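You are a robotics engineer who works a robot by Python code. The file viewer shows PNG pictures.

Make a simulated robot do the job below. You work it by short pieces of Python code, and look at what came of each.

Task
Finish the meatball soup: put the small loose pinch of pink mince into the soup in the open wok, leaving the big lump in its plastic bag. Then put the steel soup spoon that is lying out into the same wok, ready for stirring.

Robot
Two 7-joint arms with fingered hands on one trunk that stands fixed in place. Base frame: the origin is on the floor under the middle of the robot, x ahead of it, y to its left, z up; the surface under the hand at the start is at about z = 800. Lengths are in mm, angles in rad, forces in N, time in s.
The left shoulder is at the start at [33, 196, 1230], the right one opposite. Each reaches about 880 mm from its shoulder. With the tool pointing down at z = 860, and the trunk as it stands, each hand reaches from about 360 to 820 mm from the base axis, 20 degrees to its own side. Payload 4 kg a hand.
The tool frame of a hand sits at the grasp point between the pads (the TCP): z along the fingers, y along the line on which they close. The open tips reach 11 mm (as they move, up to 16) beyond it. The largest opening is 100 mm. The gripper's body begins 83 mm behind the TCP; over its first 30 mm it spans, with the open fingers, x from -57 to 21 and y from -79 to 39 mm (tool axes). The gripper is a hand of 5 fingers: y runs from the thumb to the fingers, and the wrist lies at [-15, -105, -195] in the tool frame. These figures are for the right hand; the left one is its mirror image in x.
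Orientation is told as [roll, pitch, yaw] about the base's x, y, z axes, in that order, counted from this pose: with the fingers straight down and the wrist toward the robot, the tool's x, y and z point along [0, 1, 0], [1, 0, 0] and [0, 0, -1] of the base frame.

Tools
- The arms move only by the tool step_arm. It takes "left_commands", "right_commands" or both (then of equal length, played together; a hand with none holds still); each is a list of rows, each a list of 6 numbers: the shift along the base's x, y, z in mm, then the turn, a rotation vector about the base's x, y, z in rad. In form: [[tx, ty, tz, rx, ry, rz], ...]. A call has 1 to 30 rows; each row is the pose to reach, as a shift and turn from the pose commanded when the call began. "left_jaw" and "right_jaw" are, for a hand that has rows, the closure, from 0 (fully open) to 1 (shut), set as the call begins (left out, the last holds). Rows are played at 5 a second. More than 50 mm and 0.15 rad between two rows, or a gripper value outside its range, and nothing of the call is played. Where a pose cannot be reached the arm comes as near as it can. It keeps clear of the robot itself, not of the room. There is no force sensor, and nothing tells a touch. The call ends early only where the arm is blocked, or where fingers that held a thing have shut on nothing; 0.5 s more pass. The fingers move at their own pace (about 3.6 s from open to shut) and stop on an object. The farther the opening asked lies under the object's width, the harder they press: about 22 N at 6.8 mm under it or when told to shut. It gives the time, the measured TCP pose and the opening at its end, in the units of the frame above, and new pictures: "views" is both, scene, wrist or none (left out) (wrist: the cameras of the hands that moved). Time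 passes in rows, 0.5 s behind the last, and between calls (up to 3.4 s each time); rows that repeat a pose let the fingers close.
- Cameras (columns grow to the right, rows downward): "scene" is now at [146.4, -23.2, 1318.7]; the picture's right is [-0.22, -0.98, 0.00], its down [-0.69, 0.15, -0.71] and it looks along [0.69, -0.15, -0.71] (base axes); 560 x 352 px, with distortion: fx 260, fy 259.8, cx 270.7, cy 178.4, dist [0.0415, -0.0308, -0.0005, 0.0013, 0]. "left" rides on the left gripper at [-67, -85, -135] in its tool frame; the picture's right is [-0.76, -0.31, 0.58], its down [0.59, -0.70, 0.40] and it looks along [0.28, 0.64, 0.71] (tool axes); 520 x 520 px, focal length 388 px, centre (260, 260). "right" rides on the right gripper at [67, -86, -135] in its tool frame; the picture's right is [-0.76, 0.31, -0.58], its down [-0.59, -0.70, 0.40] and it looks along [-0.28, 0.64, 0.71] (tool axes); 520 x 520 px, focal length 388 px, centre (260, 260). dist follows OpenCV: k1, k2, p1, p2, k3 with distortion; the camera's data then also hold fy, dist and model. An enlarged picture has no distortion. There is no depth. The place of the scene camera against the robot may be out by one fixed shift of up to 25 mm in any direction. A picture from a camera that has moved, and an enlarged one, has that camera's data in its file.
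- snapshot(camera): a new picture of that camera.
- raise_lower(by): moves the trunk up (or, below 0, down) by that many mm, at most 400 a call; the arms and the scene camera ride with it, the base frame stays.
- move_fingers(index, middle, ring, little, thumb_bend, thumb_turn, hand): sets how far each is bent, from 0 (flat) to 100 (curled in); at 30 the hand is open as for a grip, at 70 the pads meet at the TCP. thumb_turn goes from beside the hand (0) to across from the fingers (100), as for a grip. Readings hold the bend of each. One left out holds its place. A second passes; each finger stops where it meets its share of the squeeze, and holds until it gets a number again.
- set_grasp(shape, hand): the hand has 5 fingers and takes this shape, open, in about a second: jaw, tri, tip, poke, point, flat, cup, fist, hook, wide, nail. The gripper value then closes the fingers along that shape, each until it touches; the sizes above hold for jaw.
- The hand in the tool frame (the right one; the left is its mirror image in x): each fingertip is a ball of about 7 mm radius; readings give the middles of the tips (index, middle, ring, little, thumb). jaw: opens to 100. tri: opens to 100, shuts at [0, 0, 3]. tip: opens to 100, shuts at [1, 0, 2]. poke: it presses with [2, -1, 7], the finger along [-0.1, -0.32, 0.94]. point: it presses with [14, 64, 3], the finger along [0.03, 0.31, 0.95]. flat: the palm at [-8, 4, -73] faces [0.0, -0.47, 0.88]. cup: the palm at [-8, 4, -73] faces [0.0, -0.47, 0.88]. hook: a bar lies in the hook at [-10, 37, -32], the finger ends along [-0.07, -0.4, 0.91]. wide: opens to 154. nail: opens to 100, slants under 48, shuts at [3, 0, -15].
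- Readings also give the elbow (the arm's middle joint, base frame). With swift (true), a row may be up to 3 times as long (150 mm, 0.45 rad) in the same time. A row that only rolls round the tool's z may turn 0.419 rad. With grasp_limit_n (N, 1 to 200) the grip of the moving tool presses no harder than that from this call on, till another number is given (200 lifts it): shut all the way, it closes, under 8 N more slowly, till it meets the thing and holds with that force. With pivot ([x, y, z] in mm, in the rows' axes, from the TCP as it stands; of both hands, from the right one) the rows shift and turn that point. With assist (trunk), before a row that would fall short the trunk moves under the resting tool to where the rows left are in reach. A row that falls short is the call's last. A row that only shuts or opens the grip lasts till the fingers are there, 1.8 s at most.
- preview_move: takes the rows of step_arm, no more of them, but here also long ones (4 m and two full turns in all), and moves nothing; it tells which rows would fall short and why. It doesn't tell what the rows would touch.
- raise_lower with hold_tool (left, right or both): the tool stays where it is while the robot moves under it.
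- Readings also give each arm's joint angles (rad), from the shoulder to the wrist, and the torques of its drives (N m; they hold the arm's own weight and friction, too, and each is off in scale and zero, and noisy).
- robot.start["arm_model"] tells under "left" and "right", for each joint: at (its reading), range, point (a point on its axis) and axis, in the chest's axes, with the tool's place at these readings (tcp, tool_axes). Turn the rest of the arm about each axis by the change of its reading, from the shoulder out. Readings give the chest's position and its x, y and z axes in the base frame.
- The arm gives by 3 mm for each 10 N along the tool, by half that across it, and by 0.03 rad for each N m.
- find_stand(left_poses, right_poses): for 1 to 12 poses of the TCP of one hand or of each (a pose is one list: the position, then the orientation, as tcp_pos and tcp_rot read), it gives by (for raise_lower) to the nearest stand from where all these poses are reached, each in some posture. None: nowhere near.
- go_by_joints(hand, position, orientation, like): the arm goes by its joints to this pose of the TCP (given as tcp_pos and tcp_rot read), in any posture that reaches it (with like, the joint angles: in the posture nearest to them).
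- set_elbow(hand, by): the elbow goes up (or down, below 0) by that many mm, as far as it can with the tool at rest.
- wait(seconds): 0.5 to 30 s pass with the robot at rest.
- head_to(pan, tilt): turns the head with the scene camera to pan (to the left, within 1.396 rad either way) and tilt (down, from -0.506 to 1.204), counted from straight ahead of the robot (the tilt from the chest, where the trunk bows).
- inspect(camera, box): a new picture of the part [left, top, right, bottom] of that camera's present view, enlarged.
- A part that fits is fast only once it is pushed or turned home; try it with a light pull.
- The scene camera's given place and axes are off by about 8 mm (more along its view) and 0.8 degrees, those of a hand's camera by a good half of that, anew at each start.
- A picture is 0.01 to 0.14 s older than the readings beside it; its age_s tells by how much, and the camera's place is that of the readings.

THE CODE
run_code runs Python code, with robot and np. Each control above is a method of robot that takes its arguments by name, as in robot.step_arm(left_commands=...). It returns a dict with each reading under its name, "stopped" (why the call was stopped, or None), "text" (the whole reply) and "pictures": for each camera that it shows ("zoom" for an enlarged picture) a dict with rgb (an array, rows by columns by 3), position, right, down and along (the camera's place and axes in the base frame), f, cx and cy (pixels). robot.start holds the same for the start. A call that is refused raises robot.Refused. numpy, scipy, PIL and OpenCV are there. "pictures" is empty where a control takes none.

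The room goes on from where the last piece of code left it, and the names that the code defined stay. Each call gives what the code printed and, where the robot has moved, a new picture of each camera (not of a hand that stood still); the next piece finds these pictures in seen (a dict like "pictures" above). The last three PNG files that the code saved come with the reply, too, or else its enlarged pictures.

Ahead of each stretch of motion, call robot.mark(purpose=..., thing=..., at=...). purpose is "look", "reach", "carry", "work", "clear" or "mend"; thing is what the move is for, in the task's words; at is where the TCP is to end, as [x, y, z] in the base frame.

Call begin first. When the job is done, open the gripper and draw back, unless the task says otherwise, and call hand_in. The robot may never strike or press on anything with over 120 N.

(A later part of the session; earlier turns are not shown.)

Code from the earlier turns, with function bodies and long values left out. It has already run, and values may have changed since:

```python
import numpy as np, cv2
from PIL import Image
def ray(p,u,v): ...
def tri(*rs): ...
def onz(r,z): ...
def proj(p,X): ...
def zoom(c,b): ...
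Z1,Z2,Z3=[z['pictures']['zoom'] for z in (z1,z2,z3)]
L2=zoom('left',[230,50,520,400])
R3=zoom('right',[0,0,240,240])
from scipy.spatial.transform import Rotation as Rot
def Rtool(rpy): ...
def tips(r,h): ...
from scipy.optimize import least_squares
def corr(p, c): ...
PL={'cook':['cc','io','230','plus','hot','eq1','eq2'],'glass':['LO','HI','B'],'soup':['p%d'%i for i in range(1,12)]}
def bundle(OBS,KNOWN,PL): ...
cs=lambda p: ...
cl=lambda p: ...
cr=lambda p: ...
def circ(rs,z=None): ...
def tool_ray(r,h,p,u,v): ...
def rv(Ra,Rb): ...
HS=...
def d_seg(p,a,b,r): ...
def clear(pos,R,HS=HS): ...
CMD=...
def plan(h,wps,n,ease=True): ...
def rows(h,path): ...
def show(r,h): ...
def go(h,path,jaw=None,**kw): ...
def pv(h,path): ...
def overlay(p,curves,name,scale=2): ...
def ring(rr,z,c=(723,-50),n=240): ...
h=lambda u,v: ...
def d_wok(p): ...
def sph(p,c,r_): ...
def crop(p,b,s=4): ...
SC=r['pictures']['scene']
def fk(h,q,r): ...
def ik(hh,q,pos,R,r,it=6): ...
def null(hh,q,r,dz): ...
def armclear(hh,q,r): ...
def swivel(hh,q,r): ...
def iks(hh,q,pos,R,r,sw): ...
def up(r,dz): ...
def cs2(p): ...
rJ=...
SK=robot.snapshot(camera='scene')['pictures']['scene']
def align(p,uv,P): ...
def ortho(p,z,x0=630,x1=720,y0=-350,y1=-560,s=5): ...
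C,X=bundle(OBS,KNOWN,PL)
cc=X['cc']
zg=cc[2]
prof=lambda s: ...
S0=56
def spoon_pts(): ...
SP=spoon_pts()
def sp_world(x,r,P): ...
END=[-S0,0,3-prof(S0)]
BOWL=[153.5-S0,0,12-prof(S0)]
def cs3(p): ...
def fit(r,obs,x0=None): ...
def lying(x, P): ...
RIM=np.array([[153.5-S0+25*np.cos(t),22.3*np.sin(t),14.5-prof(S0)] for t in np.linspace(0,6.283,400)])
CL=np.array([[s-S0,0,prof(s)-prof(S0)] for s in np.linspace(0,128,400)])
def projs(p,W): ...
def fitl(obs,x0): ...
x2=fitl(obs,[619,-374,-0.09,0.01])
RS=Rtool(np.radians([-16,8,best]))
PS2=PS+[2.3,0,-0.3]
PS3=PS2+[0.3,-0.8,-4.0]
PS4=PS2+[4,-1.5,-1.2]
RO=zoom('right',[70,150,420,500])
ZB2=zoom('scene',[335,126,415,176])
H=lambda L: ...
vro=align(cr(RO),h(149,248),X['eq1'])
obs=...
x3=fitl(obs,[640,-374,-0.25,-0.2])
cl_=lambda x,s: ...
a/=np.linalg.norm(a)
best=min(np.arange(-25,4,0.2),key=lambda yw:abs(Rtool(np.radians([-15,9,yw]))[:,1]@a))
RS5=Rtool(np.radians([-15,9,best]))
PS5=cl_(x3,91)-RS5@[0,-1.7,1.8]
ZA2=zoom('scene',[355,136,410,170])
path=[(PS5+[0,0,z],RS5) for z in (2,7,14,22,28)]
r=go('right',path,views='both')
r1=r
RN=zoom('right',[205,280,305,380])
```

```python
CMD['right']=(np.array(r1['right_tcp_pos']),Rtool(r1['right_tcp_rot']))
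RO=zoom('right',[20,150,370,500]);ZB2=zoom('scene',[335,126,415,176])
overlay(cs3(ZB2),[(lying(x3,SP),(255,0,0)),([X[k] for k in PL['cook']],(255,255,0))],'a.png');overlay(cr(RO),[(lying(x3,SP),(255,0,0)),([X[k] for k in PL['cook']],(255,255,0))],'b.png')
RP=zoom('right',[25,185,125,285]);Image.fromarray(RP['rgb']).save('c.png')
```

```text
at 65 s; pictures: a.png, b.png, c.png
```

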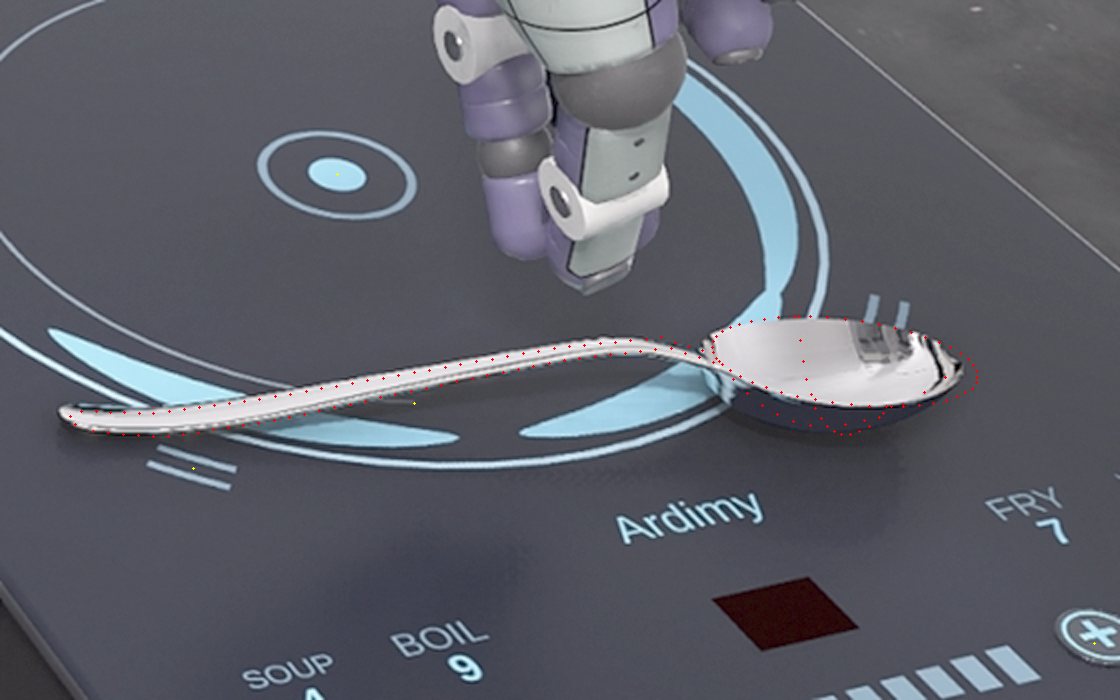

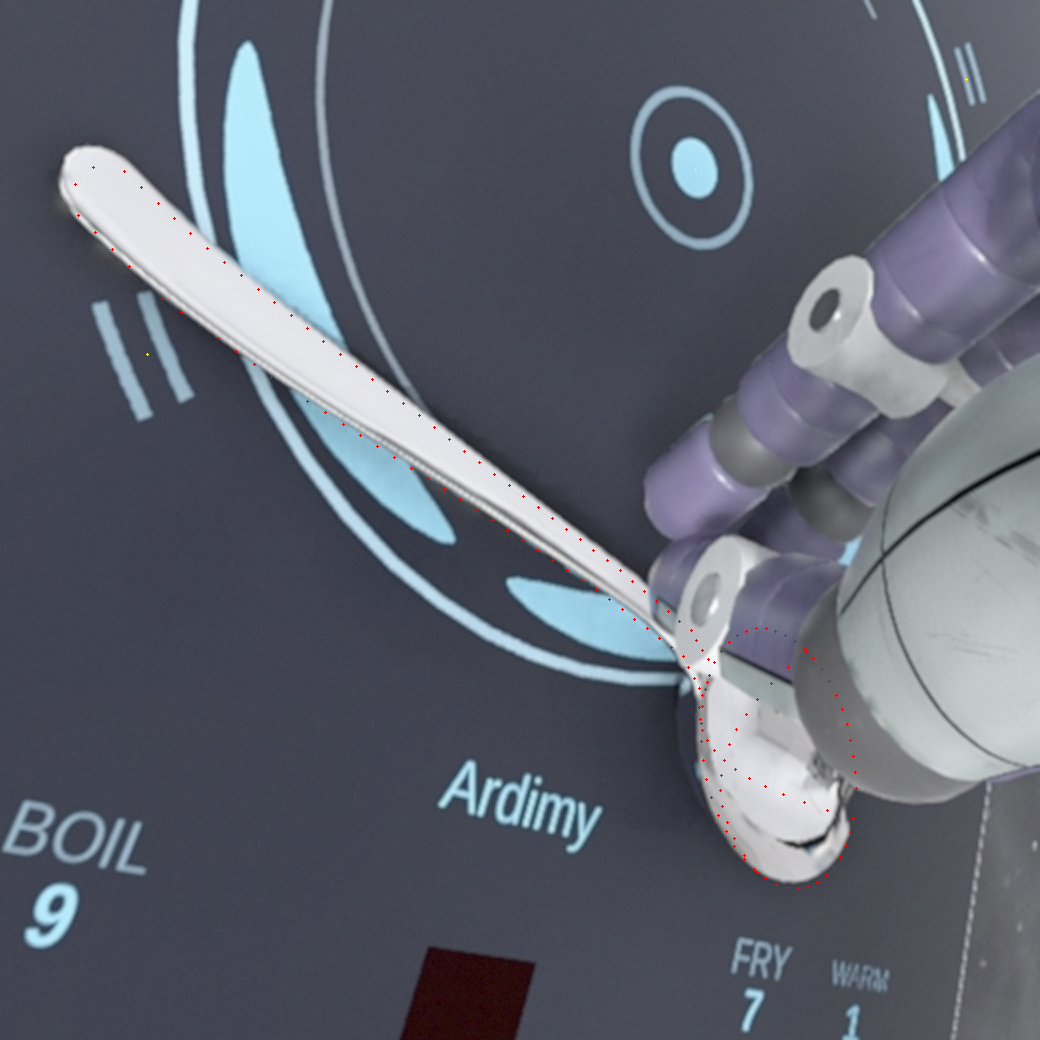

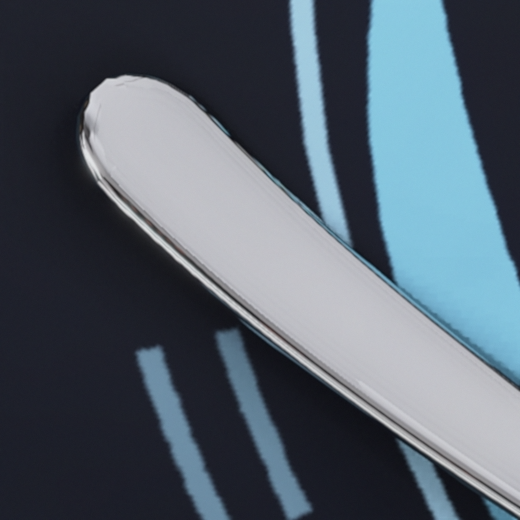

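```python
obs=[(cs3(ZB2),RIM,H([(703,345),(800,319),(963,370),(845,406),(765,393),(900,329)])),(cs3(ZB2),CL,H([(130,422),(250,408),(380,383),(480,364),(580,346)])),(cs3(ZB2),[END],H([(59,413)])),(cr(RO),[END],H([(68,154)])),(cr(RO),CL,H([(160,245),(280,340),(420,440),(530,518),(620,585)]))]
x4=fitl(obs,x3)
print([cl_(x4,s).round(1) for s in (100,109,118)])
a=cl_(x4,118)-cl_(x4,100);a/=np.linalg.norm(a)
best=min(np.arange(-25,4,0.2),key=lambda yw:abs(Rtool(np.radians([-5,8,yw]))[:,1]@a));print(best)
RS6=Rtool(np.radians([-5,8,best]));PS6=cl_(x4,108.5)-RS6@[0,-1.2,-4.5];print(PS6)
robot.mark(purpose='mend',thing='steel soup spoon',at=[float(a) for a in PS6.round()])
path=plan('right',[(PS6+[0,1,24],RS6),(PS6,RS6)],8)
pv('right',path)
r=go('right',path,jaw=0.79,views='both');r2=r;print(tips(r,'right')[[0,1,4]])
RN=zoom('right',[190,260,360,430]);ZA2=zoom('scene',[355,136,410,170])
overlay(cr(RN),[(lying(x4,SP),(255,0,0)),(tips(r,'right')[[0,1,4]],(0,255,0))],'a.png');overlay(cs3(ZA2),[(lying(x4,SP),(255,0,0)),(tips(r,'right')[[0,1,4]],(0,255,0))],'b.png')
```

```text
[ 642.  -372.1] [-14.7 -13.8] [0.7 0.5 0.  0.1 0.3 0.7 0.2 0.1 0.1 0.3 0.7 0.8 0.8 0.3 0.3 0.1 0.1 0.2]
[array([ 617. , -468.9,  870.6]), array([ 614.6, -477.6,  871.5]), array([ 612.1, -486.2,  872. ])]
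-16.40000000000003
[ 615.1685761  -477.6332966   866.85743496]
every row is in reach
right fingertips at the last pose, as now bent (base frame): [[623.0, -471.0, 863.0], [615.0, -486.0, 863.0], [599.0, -492.0, 914.0], [598.0, -501.0, 924.0], [610.0, -475.0, 864.0]]
stopped None t 66.8
  tcp_pos [615.2, -476.7, 866.4]
  tcp_rot [-0.093, 0.141, -0.285]
  width 20.4
  bend [60.0, 62.0, 94.0, 96.0, 61.0, 100.0]
  fingertips [[9.7, 16.1, 3.7], [-8.7, 16.2, 3.8], [-22.2, -16.6, -41.9], [-32.7, -16.1, -49.2], [-0.2, -18.3, 3.3]]
  joint angles [0.81, 0.806, -0.545, 1.129, 0.709, -1.192, 0.3]
  joint torques [15.81, 9.04, 5.82, 4.53, -0.18, 0.58, -0.07]
  elbow [224.2, -431.7, 1068.7]
  chest [14.2, -0.0, 1230.9]
  cmd [ 615.2 -477.6  866.9]
[[ 632.49772797 -472.0618098   859.5981033 ]
 [ 627.65620871 -489.74360825  861.17724704]
 [ 597.22970014 -471.96198616  865.73701593]]
at 67 s; pictures: scene, right, a.png, b.png
```

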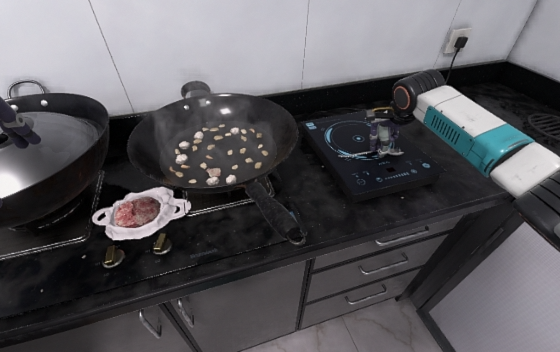

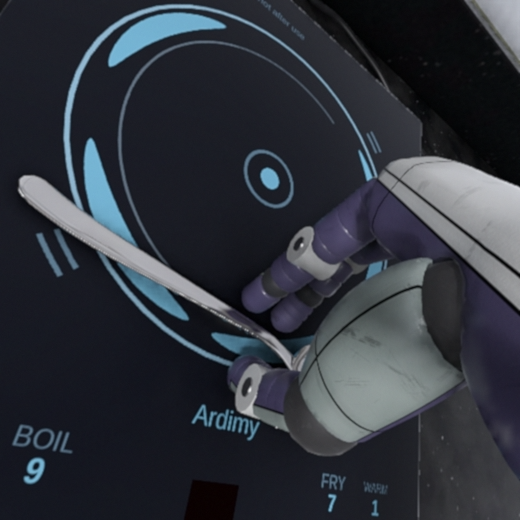

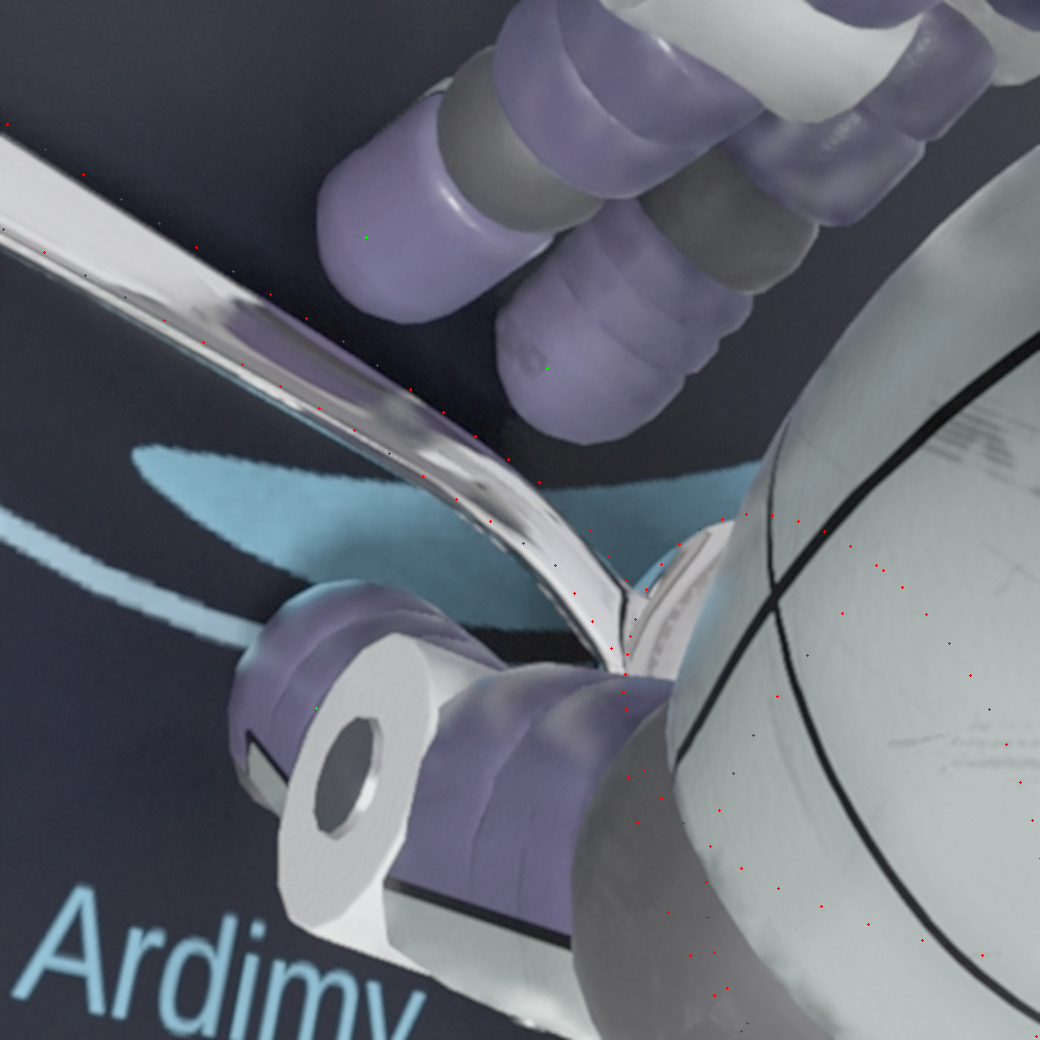

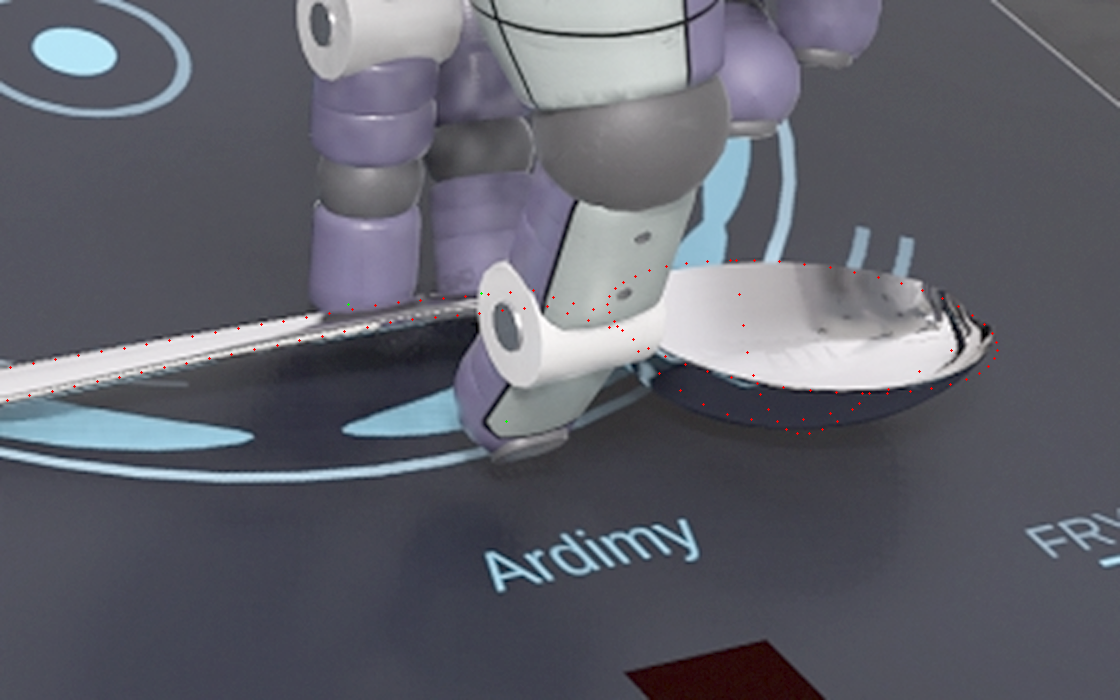

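```python
path=[(PS6,RS6)]*6+[(PS6+[0,0,z],RS6) for z in (1.5,5,10,15,18)]
r=go('right',path,jaw=1.0,grasp_limit_n=5,views='both');r3=r;print(tips(r,'right')[[0,1,4]])
RN=zoom('right',[190,260,360,430]);ZA3=zoom('scene',[330,120,420,176])
overlay(cr(RN),[(lying(x4,SP)+[0,0,18],(255,0,0))],'a.png');overlay(cs3(ZA3),[(lying(x4,SP)+[0,0,18],(255,0,0))],'b.png')
```

```text
stopped None t 70.7
  tcp_pos [614.5, -477.1, 884.1]
  tcp_rot [-0.093, 0.141, -0.287]
  width 3.2
  bend [70.0, 71.0, 100.0, 100.0, 72.0, 100.0]
  fingertips [[7.9, 9.2, 1.7], [-8.4, 2.8, 3.6], [-23.0, -18.7, -54.1], [-32.5, -16.0, -59.9], [1.0, -4.3, 1.9]]
  joint angles [0.824, 0.824, -0.536, 1.164, 0.716, -1.232, 0.305]
  joint torques [15.76, 9.95, 6.37, 4.8, -0.17, 0.49, -0.04]
  elbow [223.7, -435.2, 1077.7]
  chest [14.4, -0.0, 1230.9]
  cmd [ 615.2 -477.6  884.9]
[[ 625.09104942 -472.18922176  880.40487762]
 [ 614.31863299 -486.11543171  880.92996891]
 [ 610.38121252 -475.03017483  882.73933346]]
at 71 s; pictures: scene, right, a.png, b.png
```

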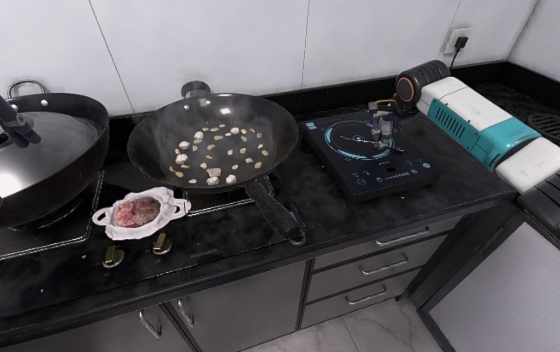

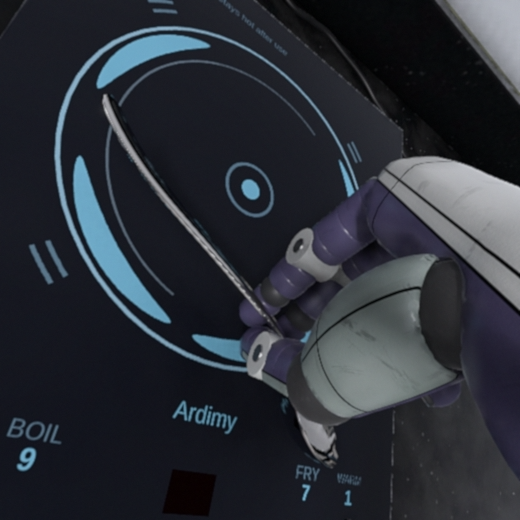

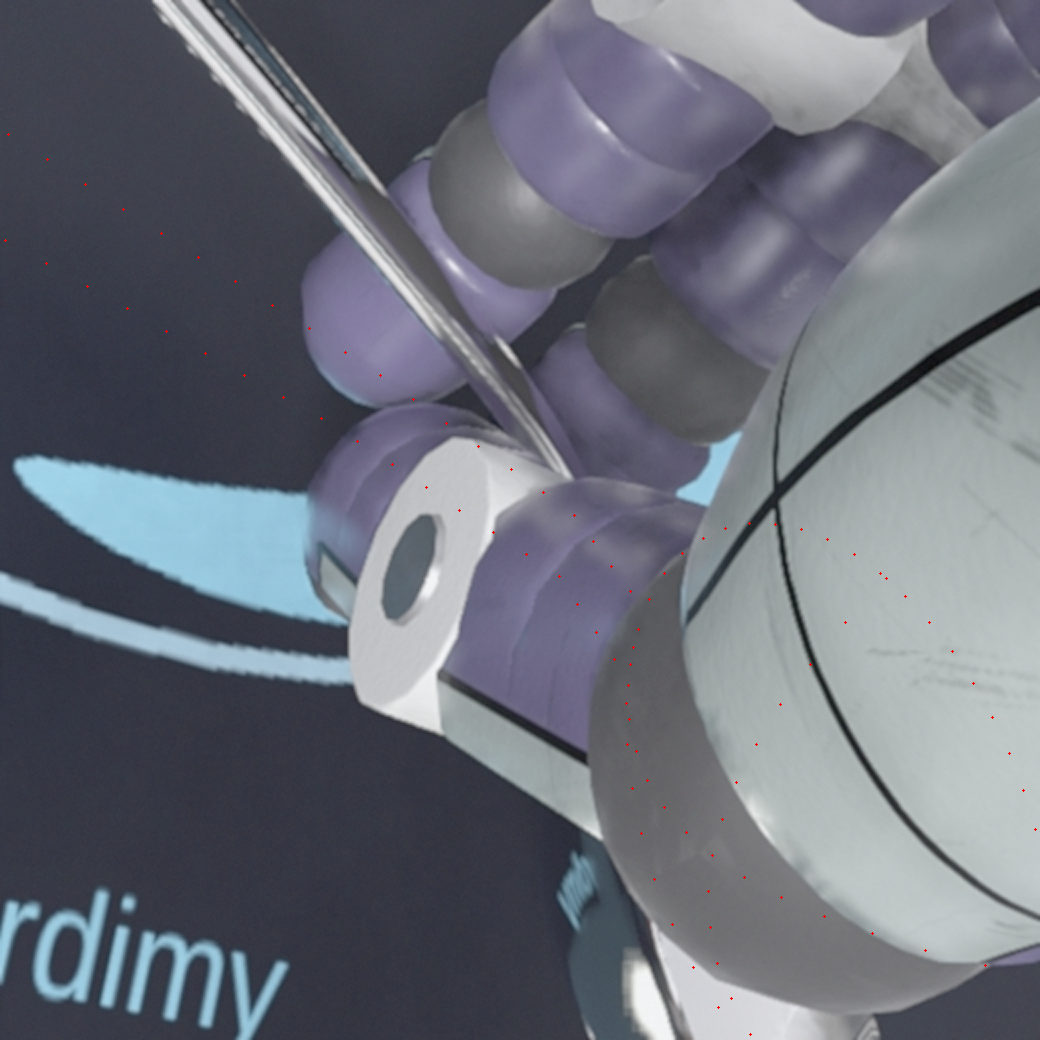

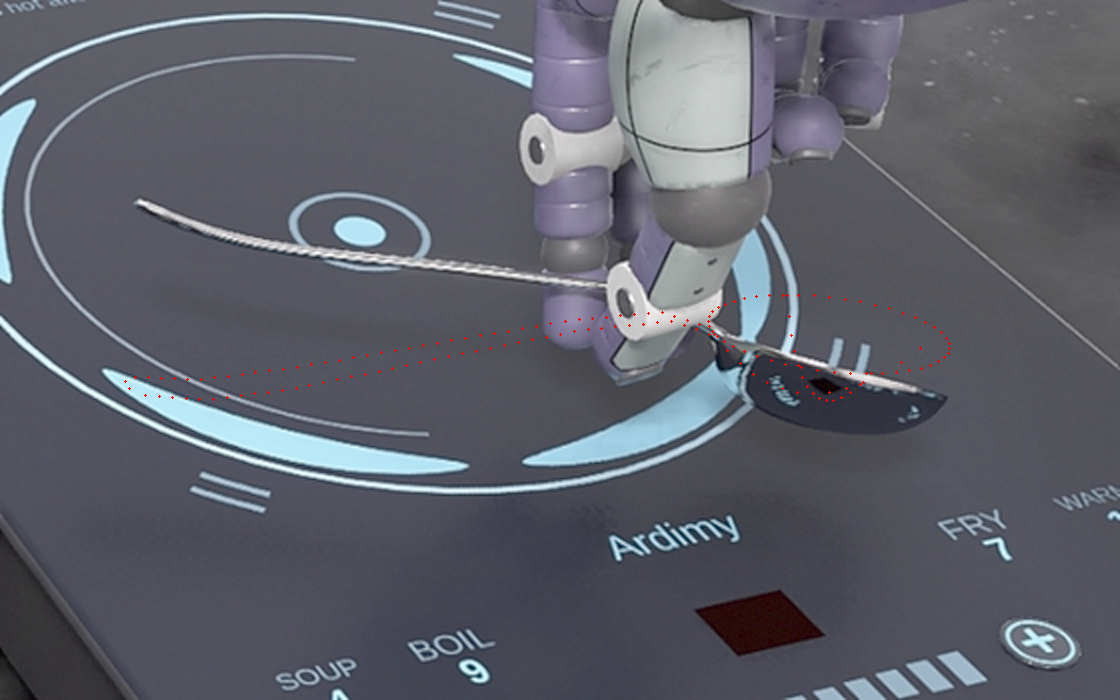

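```python
RQ=zoom('right',[50,70,460,480])
def free(x,P): return x[:3]+(np.atleast_2d(P)-[108.5-S0,0,prof(108.5)-prof(S0)])@(Rot.from_euler('ZYX',[x[3]-np.pi/2,x[4],x[5]]).as_matrix()).T
def fitf(obs,x0,prior=None):
    def f(x):
        o=[]
        for p,P,uvs in obs:
            W=free(x,P);U=projs(p,W);k=((W[0]-p['position'])@p['along'])/p['f']
            if len(W)==1:o+=list((U[0]-uvs[0])*k)
            else:o+=[np.linalg.norm(U-uv,axis=1).min()*k for uv in uvs]
        if prior is not None:o+=list((x[:3]-prior)/3)
        return o
    o=least_squares(f,x0,x_scale=[1,1,1,.01,.01,.05]);print(o.x[:3].round(1),np.degrees(o.x[3:]).round(1),o.fun.round(1));return o.x
P3=r3['pictures']['right']
va=align(cs3(ZA3),h(359,231),cc);vr=align(cr(P3),(250.5,189),cc);dv=vr['position']-cr(P3)['position'];vn_=cr(RN);vn_['position']=vn_['position']+dv;print(dv)
obs=[(va,[END],H([(136,203)])),(va,CL,H([(220,238),(320,254),(450,267),(590,284)])),(va,RIM[:1],H([(947,396)])),(va,RIM,H([(790,355),(850,374),(900,387)])),
(vr,[END],[(105,94)]),(vr,CL,[(140,165),(200,240)]),(vn_,CL,H([(195,0),(360,200),(490,370)])),(vn_,RIM,H([(650,925),(680,1030)])),(vr,RIM,[(330,466),(337,440)])]
x5=fitf(obs,np.array([617,-477,890,-0.55,0.1,-0.6]),prior=np.array([617,-477,890]))
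W=free(x5,SP);print(W[:,2].min(),zg,free(x5,[END,BOWL]))
vq=cr(RQ);vq['position']=vq['position']+dv
overlay(vq,[(W,(255,0,0))],'a.png');overlay(va,[(W,(255,0,0))],'b.png')
```

```text
[-0.71246915 -2.0810911   0.04725412]
[ 617.2 -479.5  895.6] [-33.1   9.8 -29.9] [-0.1  1.2  0.1  0.2  0.3  0.8 -0.4  0.9  0.1  0.1  0.5 -1.1  0.6  0.8  1.2  0.1  0.2  0.4  0.2  0.4  0.4  0.6  0.1 -0.8  1.9]
870.273159295392 853.6472541221975 [[ 670.46404847 -383.99313869  901.40065717]
 [ 591.00030628 -514.33190423  882.94612184]]
at 71 s; pictures: a.png, b.png
```

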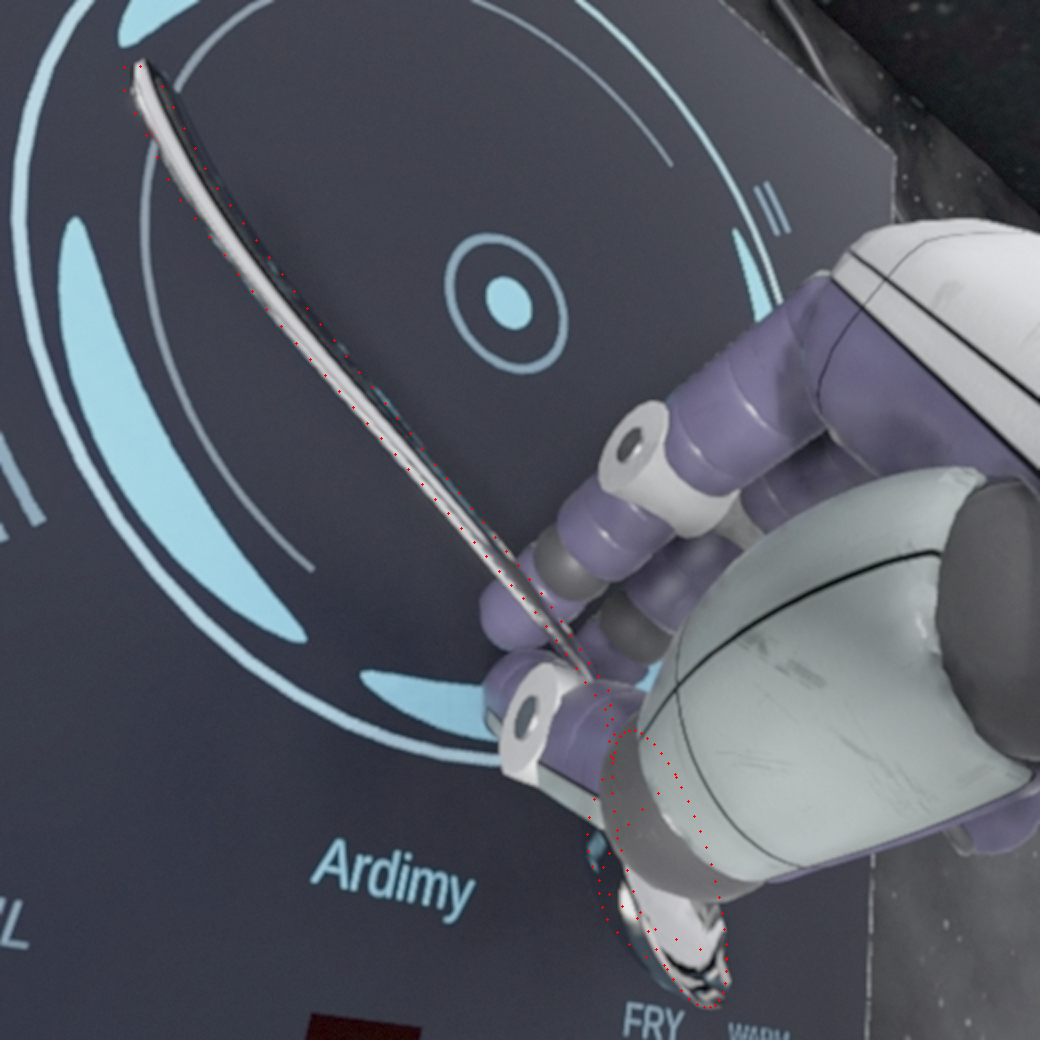

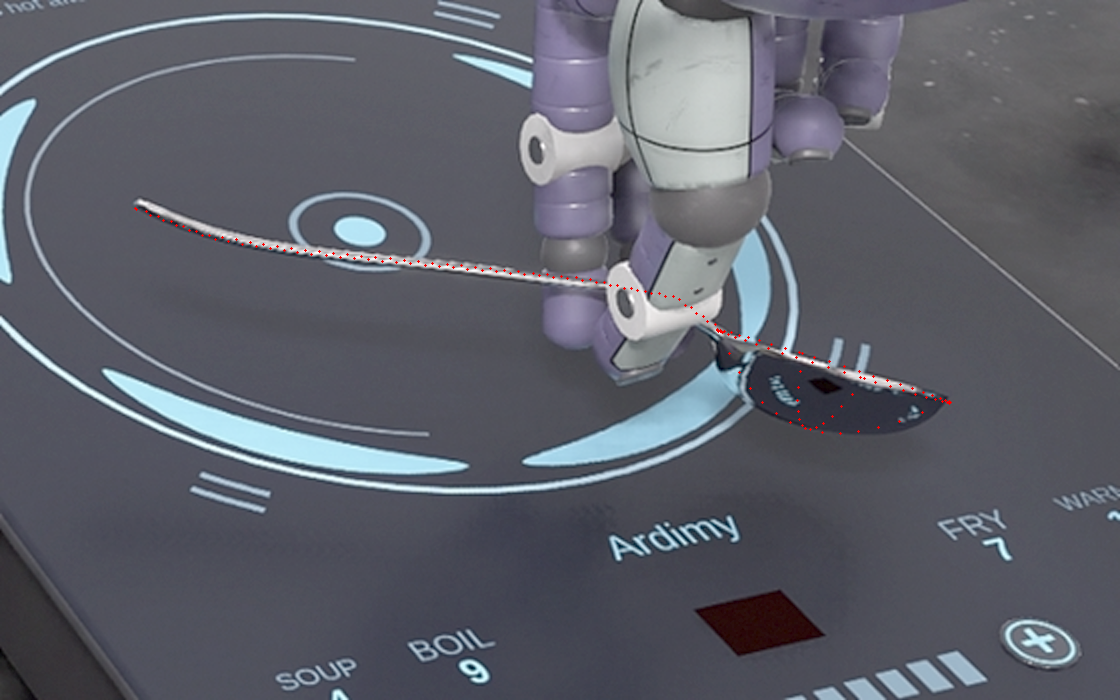

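```python
Rn=Rtool(r3['right_tcp_rot']);pn=np.array(r3['right_tcp_pos'])
inhand=lambda P:(free(x5,P)-pn)@Rn
SPH=inhand(SP)
Rz=lambda d:Rot.from_euler('z',d,degrees=True).as_matrix()
robot.mark(purpose='carry',thing='steel soup spoon',at=[678,68,910])
p0=CMD['right'][0]
path=plan('right',[(p0+[2,8,35],Rz(1)@RS6),(p0+[8,45,85],Rz(5)@RS6)],7)
r=go('right',path,views='both');r4=r
def now(r,Q): return np.array(r['right_tcp_pos'])+Q@Rtool(r['right_tcp_rot']).T
RQ2=zoom('right',[50,70,460,480]);u=proj(cs3(r['pictures']['scene']),now(r,SPH).mean(0));ZA4=zoom('scene',[int(u[0]-60),int(u[1]-42),int(u[0]+44),int(u[1]+23)])
Image.fromarray(np.hstack([RQ['rgb'],RQ2['rgb']])).save('a.png');overlay(cs3(ZA4),[(now(r,SPH),(255,0,0))],'b.png')
```

```text
stopped None t 72.4
  tcp_pos [623.0, -431.0, 969.5]
  tcp_rot [-0.084, 0.137, -0.202]
  width 3.2
  bend [70.0, 71.0, 100.0, 100.0, 72.0, 100.0]
  fingertips [[7.9, 9.2, 1.7], [-8.4, 2.8, 3.6], [-23.0, -18.7, -54.1], [-32.5, -16.0, -59.9], [1.0, -4.3, 1.9]]
  joint angles [0.932, 0.822, -0.531, 1.314, 0.745, -1.428, 0.304]
  joint torques [17.35, 7.63, 6.36, 4.18, -0.18, 0.55, -0.02]
  elbow [235.9, -435.8, 1093.7]
  chest [14.3, -0.1, 1230.9]
  cmd [ 623.2 -432.6  969.9]
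at 72 s; pictures: scene, right, a.png, b.png
```

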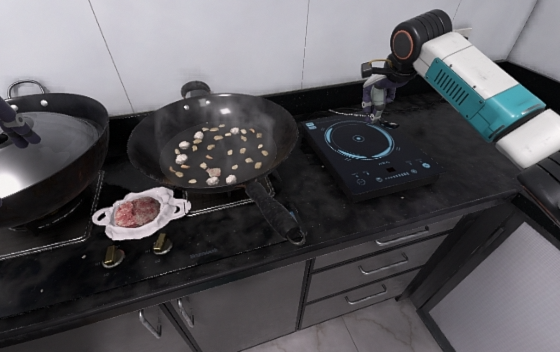

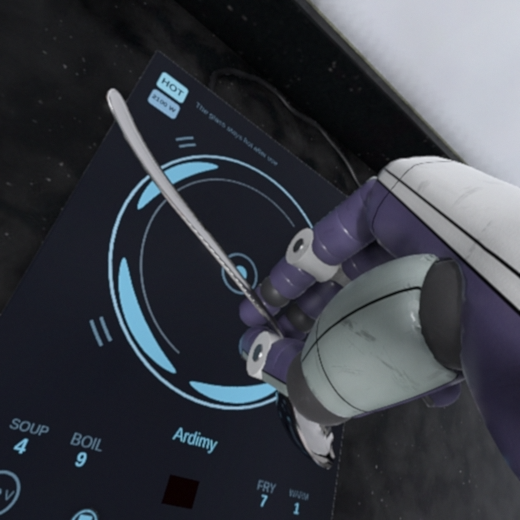

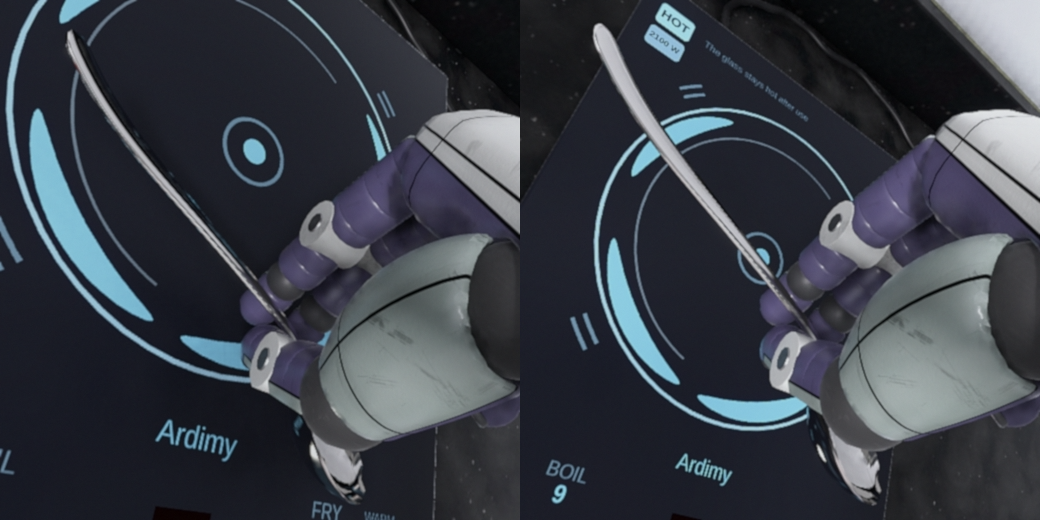

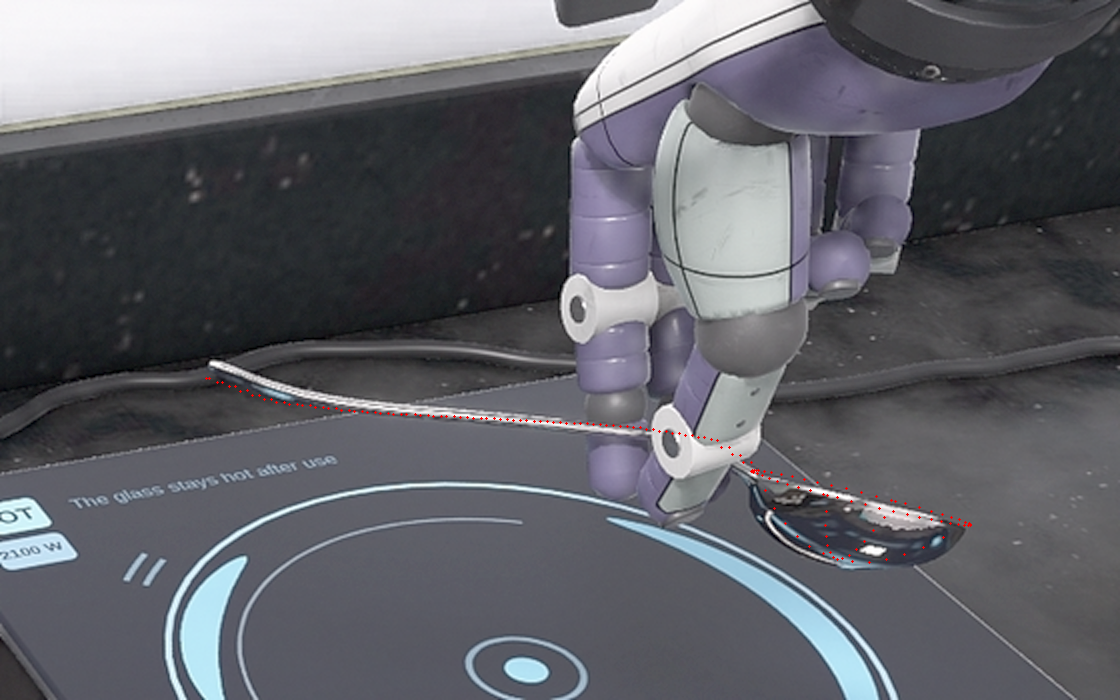

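```python
rim=[ray(cs(Z3),*q) for q in [(118,140),(280,48.5),(428,125),(370,63),(160,200),(390,185)]]+[ray(cl(L2),*q) for q in [(122,320),(470,16),(350,513),(165,437),(300,60)]]+[ray(cr(R3),*q) for q in [(242,310),(200,178),(140,468)]]
print('rim',circ(rim))
WXY=np.array([723.2,-50.2,0]);psi=np.radians(22);U=np.array([-np.sin(psi),np.cos(psi),0]);T_=np.array([np.cos(psi),np.sin(psi),0])
sp=lambda s:[s-S0,0,prof(s)-prof(S0)]
HP=inhand([sp(24)])[0];RINGP=inhand([sp(110)])[0];BW=inhand([BOWL])[0];EN=inhand([END])[0]
dirn=RS6@(EN-BW);dy=22-np.degrees(np.arctan2(-dirn[0],dirn[1]));print(dy)
RIMP=WXY+U*206+[0,0,956]
def place(tilt,dz,dr=0):
    R=Rot.from_rotvec(T_*np.radians(tilt)).as_matrix()@Rz(dy)@RS6
    return RIMP+U*dr+[0,0,dz]-R@HP,R
HR=HS.copy();HR[:,0]*=-1;HR[0,:3]=[8,9,2];HR[1,:3]=[-8,3,4];HR[14,:3]=[1,-4,2];HR[2,1]=33;HR[3,1]=33;HR[15,1]=-25
def report(p,R,q,r):
    W=p+SPH@R.T;P=p+HR[:,:3]@R.T
    a=armclear('right',q,r)
    print(p.round(),'spoon-wok',round(min(d_wok(w) for w in W),1),'low',W[:,2].min().round(),'hand-wok',clear(p,R,HR)['wok'],'handlow',(P[:,2]-HR[:,3]).min().round(),a['wokhandle'],a['wok'],a['elbow'],q.round(2))
p0=CMD['right'][0]
PRE=place(9,12)
path=plan('right',[(np.array([632,-345,1003]),Rz(13)@RS6),(np.array([655,-190,1008]),Rz(30)@RS6),(np.array([678,-40,985]),Rz(47)@RS6),PRE],21)
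q=np.array(r4['right_joint angles'])
for p,R in path+[place(16,4),place(22,1),place(24,0)]:
    q=ik('right',q,p,R,r4);report(p,R,q,r4)
pv('right',path+[place(16,4),place(22,1)])
```

```text
rim (array([722.8, -50.2, 208.1, 954.7]), array([-1.4,  0.1,  0.6, -0.3, -0.1,  0.5,  0.3,  0. , -0.9,  1.7, -0.1, -0.5,  0.5, -0.3]))
53.372471995453765
[ 624. -422.  975.] spoon-wok 79.9 low 961.0 hand-wok 159 handlow 964.0 259 214 [244.0, -435.0, 1097.0] [ 0.94  0.81 -0.54  1.32  0.75 -1.45  0.3 ]
[ 625. -408.  982.] spoon-wok 71.7 low 968.0 hand-wok 146 handlow 971.0 256 211 [248.0, -431.0, 1098.0] [ 0.96  0.8  -0.55  1.35  0.75 -1.47  0.3 ]
[ 627. -390.  991.] spoon-wok 65.2 low 977.0 hand-wok 131 handlow 979.0 253 207 [253.0, -427.0, 1099.0] [ 0.97  0.78 -0.55  1.37  0.75 -1.49  0.31]
[ 629. -369.  998.] spoon-wok 61.7 low 984.0 hand-wok 114 handlow 987.0 247 202 [260.0, -421.0, 1099.0] [ 0.99  0.76 -0.57  1.4   0.75 -1.52  0.31]
[ 632. -345. 1003.] spoon-wok 60.0 low 989.0 hand-wok 93 handlow 992.0 240 195 [267.0, -413.0, 1098.0] [ 1.01  0.73 -0.58  1.42  0.75 -1.54  0.31]
[ 635. -319. 1005.] spoon-wok 59.8 low 990.0 hand-wok 72 handlow 993.0 230 186 [275.0, -403.0, 1097.0] [ 1.02  0.7  -0.6   1.43  0.75 -1.55  0.31]
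[ 639. -290. 1006.] spoon-wok 61.5 low 992.0 hand-wok 52 handlow 994.0 218 178 [284.0, -391.0, 1096.0] [ 1.04  0.65 -0.62  1.44  0.74 -1.55  0.3 ]
[ 644. -260. 1007.] spoon-wok 62.4 low 993.0 hand-wok 41 handlow 996.0 206 172 [294.0, -377.0, 1095.0] [ 1.05  0.61 -0.65  1.43  0.74 -1.56  0.28]
[ 649. -229. 1008.] spoon-wok 46.0 low 994.0 hand-wok 42 handlow 996.0 192 169 [305.0, -361.0, 1095.0] [ 1.07  0.56 -0.67  1.42  0.74 -1.55  0.26]
[ 654. -197. 1008.] spoon-wok 39.4 low 994.0 hand-wok 55 handlow 997.0 176 169 [315.0, -344.0, 1096.0] [ 1.1   0.5  -0.7   1.4   0.74 -1.55  0.24]
[ 659. -165. 1007.] spoon-wok 47.1 low 993.0 hand-wok 77 handlow 996.0 160 170 [325.0, -325.0, 1098.0] [ 1.12  0.44 -0.72  1.36  0.74 -1.54  0.21]
[ 666. -133. 1004.] spoon-wok 63.5 low 990.0 hand-wok 102 handlow 992.0 143 173 [334.0, -305.0, 1100.0] [ 1.14  0.38 -0.75  1.31  0.74 -1.51  0.18]
[ 672. -103.  999.] spoon-wok 86.4 low 985.0 hand-wok 120 handlow 987.0 127 168 [341.0, -284.0, 1102.0] [ 1.16  0.32 -0.77  1.25  0.74 -1.48  0.14]
[676. -73. 993.] spoon-wok 110.8 low 978.0 hand-wok 133 handlow 981.0 113 159 [347.0, -264.0, 1104.0] [ 1.17  0.26 -0.79  1.19  0.74 -1.45  0.1 ]
[678. -45. 986.] spoon-wok 87.7 low 972.0 hand-wok 134 handlow 975.0 101 152 [351.0, -245.0, 1106.0] [ 1.18  0.21 -0.81  1.14  0.74 -1.42  0.07]
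[678. -19. 979.] spoon-wok 67.9 low 964.0 hand-wok 122 handlow 968.0 91 145 [353.0, -228.0, 1106.0] [ 1.18  0.16 -0.82  1.09  0.75 -1.39  0.05]
[678.   4. 971.] spoon-wok 50.6 low 954.0 hand-wok 104 handlow 959.0 81 138 [354.0, -213.0, 1105.0] [ 1.18  0.11 -0.81  1.03  0.77 -1.35  0.03]
[678.  24. 962.] spoon-wok 35.7 low 944.0 hand-wok 85 handlow 950.0 73 132 [355.0, -199.0, 1105.0] [ 1.18  0.07 -0.81  0.98  0.78 -1.31  0.01]
[678.  42. 954.] spoon-wok 24.6 low 935.0 hand-wok 68 handlow 942.0 68 126 [354.0, -186.0, 1105.0] [ 1.18  0.04 -0.81  0.92  0.8  -1.27 -0.02]
[678.  56. 947.] spoon-wok 15.8 low 927.0 hand-wok 54 handlow 934.0 64 122 [354.0, -176.0, 1106.0] [ 1.18  0.   -0.81  0.87  0.81 -1.24 -0.04]
[678.  66. 941.] spoon-wok 10.2 low 921.0 hand-wok 44 handlow 929.0 63 119 [354.0, -167.0, 1107.0] [ 1.19 -0.02 -0.8   0.83  0.82 -1.22 -0.06]
[677.  69. 924.] spoon-wok 2.3 low 897.0 hand-wok 30 handlow 911.0 54 101 [350.0, -168.0, 1097.0] [ 1.15 -0.02 -0.74  0.77  0.9  -1.16 -0.13]
[675.  73. 913.] spoon-wok -0.3 low 880.0 hand-wok 20 handlow 899.0 49 89 [348.0, -167.0, 1092.0] [ 1.13 -0.03 -0.69  0.71  0.98 -1.13 -0.2 ]
[674.  74. 909.] spoon-wok -1.2 low 875.0 hand-wok 16 handlow 895.0 48 84 [348.0, -166.0, 1091.0] [ 1.13 -0.03 -0.67  0.69  1.01 -1.12 -0.22]
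every row is in reach
right fingertips at the last pose, as now bent (base frame): [[677.0, 86.0, 912.0], [682.0, 70.0, 906.0], [685.0, 34.0, 958.0], [693.0, 27.0, 962.0], [671.0, 73.0, 911.0]]
at 72 s; pictures: scene
```

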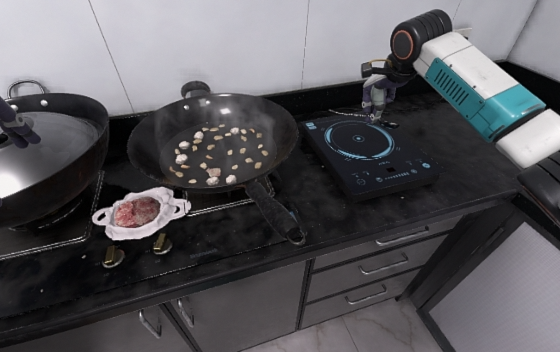

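```python
Pe,e=tri(ray(cs2(SK),296,235),ray(cs2(rJ['pictures']['scene']),455,319),ray(cs2(SC),513,295));print(Pe,e)
Pr,e2=tri(ray(cs2(SK),253,185),ray(cs2(rJ['pictures']['scene']),441,243),ray(cs2(SC),481,211));print(Pr,e2)
q=np.array(r4['right_joint angles']);o=[]
for p,R in path+[place(16,4),place(22,1),place(24,0)]:
    q=ik('right',q,p,R,r4);pts=fk('right',q,r4)[0]
    S_=[(pts[2]+(pts[3]-pts[2])*t,58) for t in np.linspace(0,1,8)]+[(pts[3]+(pts[4]-pts[3])*t,45) for t in np.linspace(0,1,4)]+[(pts[4]+(pts[5]-pts[4])*t,45) for t in np.linspace(0,1,9)]+[(pts[5],55),(pts[6],45)]
    o.append(round(min(d_seg(a_,Pr,Pe+(Pe-Pr)*0.12,20)-s_ for a_,s_ in S_)))
print(o)
if min(o)>35:
    r=go('right',path,views='both');r5=r
    RQ3=zoom('right',[50,70,460,480]);ZA5=zoom('scene',[100,85,260,185])
    Image.fromarray(np.hstack([RQ2['rgb'],RQ3['rgb']])).save('a.png');overlay(cs2(ZA5),[(now(r,SPH),(255,0,0)),(ring(207,954,WXY),(0,255,0))],'b.png');overlay(cr(r['pictures']['right']),[(now(r,SPH),(255,0,0)),(ring(207,954,WXY,600),(0,255,0)),(ring(155.4,886,WXY,500),(0,255,255))],'c.png')
```

```text
[ 350.6 -119.9  989.9] [5.1, 1.6, 3.8]
[507.1 -93.3 953.3] [3.3, 2.8, 1.9]
[241, 239, 235, 229, 223, 214, 203, 191, 178, 163, 148, 132, 116, 101, 88, 77, 67, 58, 51, 47, 45, 36, 31, 29]
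at 72 s; pictures: none, as the robot has not moved
```

```python
r=go('right',path,views='both');r5=r
RQ3=zoom('right',[50,70,460,480]);ZA5=zoom('scene',[100,85,260,185])
Image.fromarray(np.hstack([RQ2['rgb'],RQ3['rgb']])).save('a.png');overlay(cs2(ZA5),[(now(r,SPH),(255,0,0)),(ring(207,954,WXY),(0,255,0))],'b.png');overlay(cr(r['pictures']['right']),[(now(r,SPH),(255,0,0)),(ring(207,954,WXY,600),(0,255,0)),(ring(155.4,886,WXY,500),(0,255,255))],'c.png')
```

```text
stopped None t 77.1
  tcp_pos [678.0, 66.5, 940.3]
  tcp_rot [0.063, 0.099, 0.661]
  width 0.0
  bend [68.0, 71.0, 98.0, 100.0, 71.0, 100.0]
  fingertips [[7.3, 9.5, 3.3], [-8.4, 2.8, 3.6], [-22.7, -19.2, -48.5], [-31.5, -17.1, -55.9], [0.7, -5.0, 1.6]]
  joint angles [1.183, -0.021, -0.806, 0.836, 0.812, -1.218, -0.051]
  joint torques [21.56, -1.43, 4.46, 6.28, 0.2, 0.63, -0.03]
  elbow [353.2, -166.1, 1106.4]
  chest [13.5, -0.5, 1231.8]
  cmd [678.1  65.5 941.4]
at 77 s; pictures: scene, right, a.png, b.png, c.png
```

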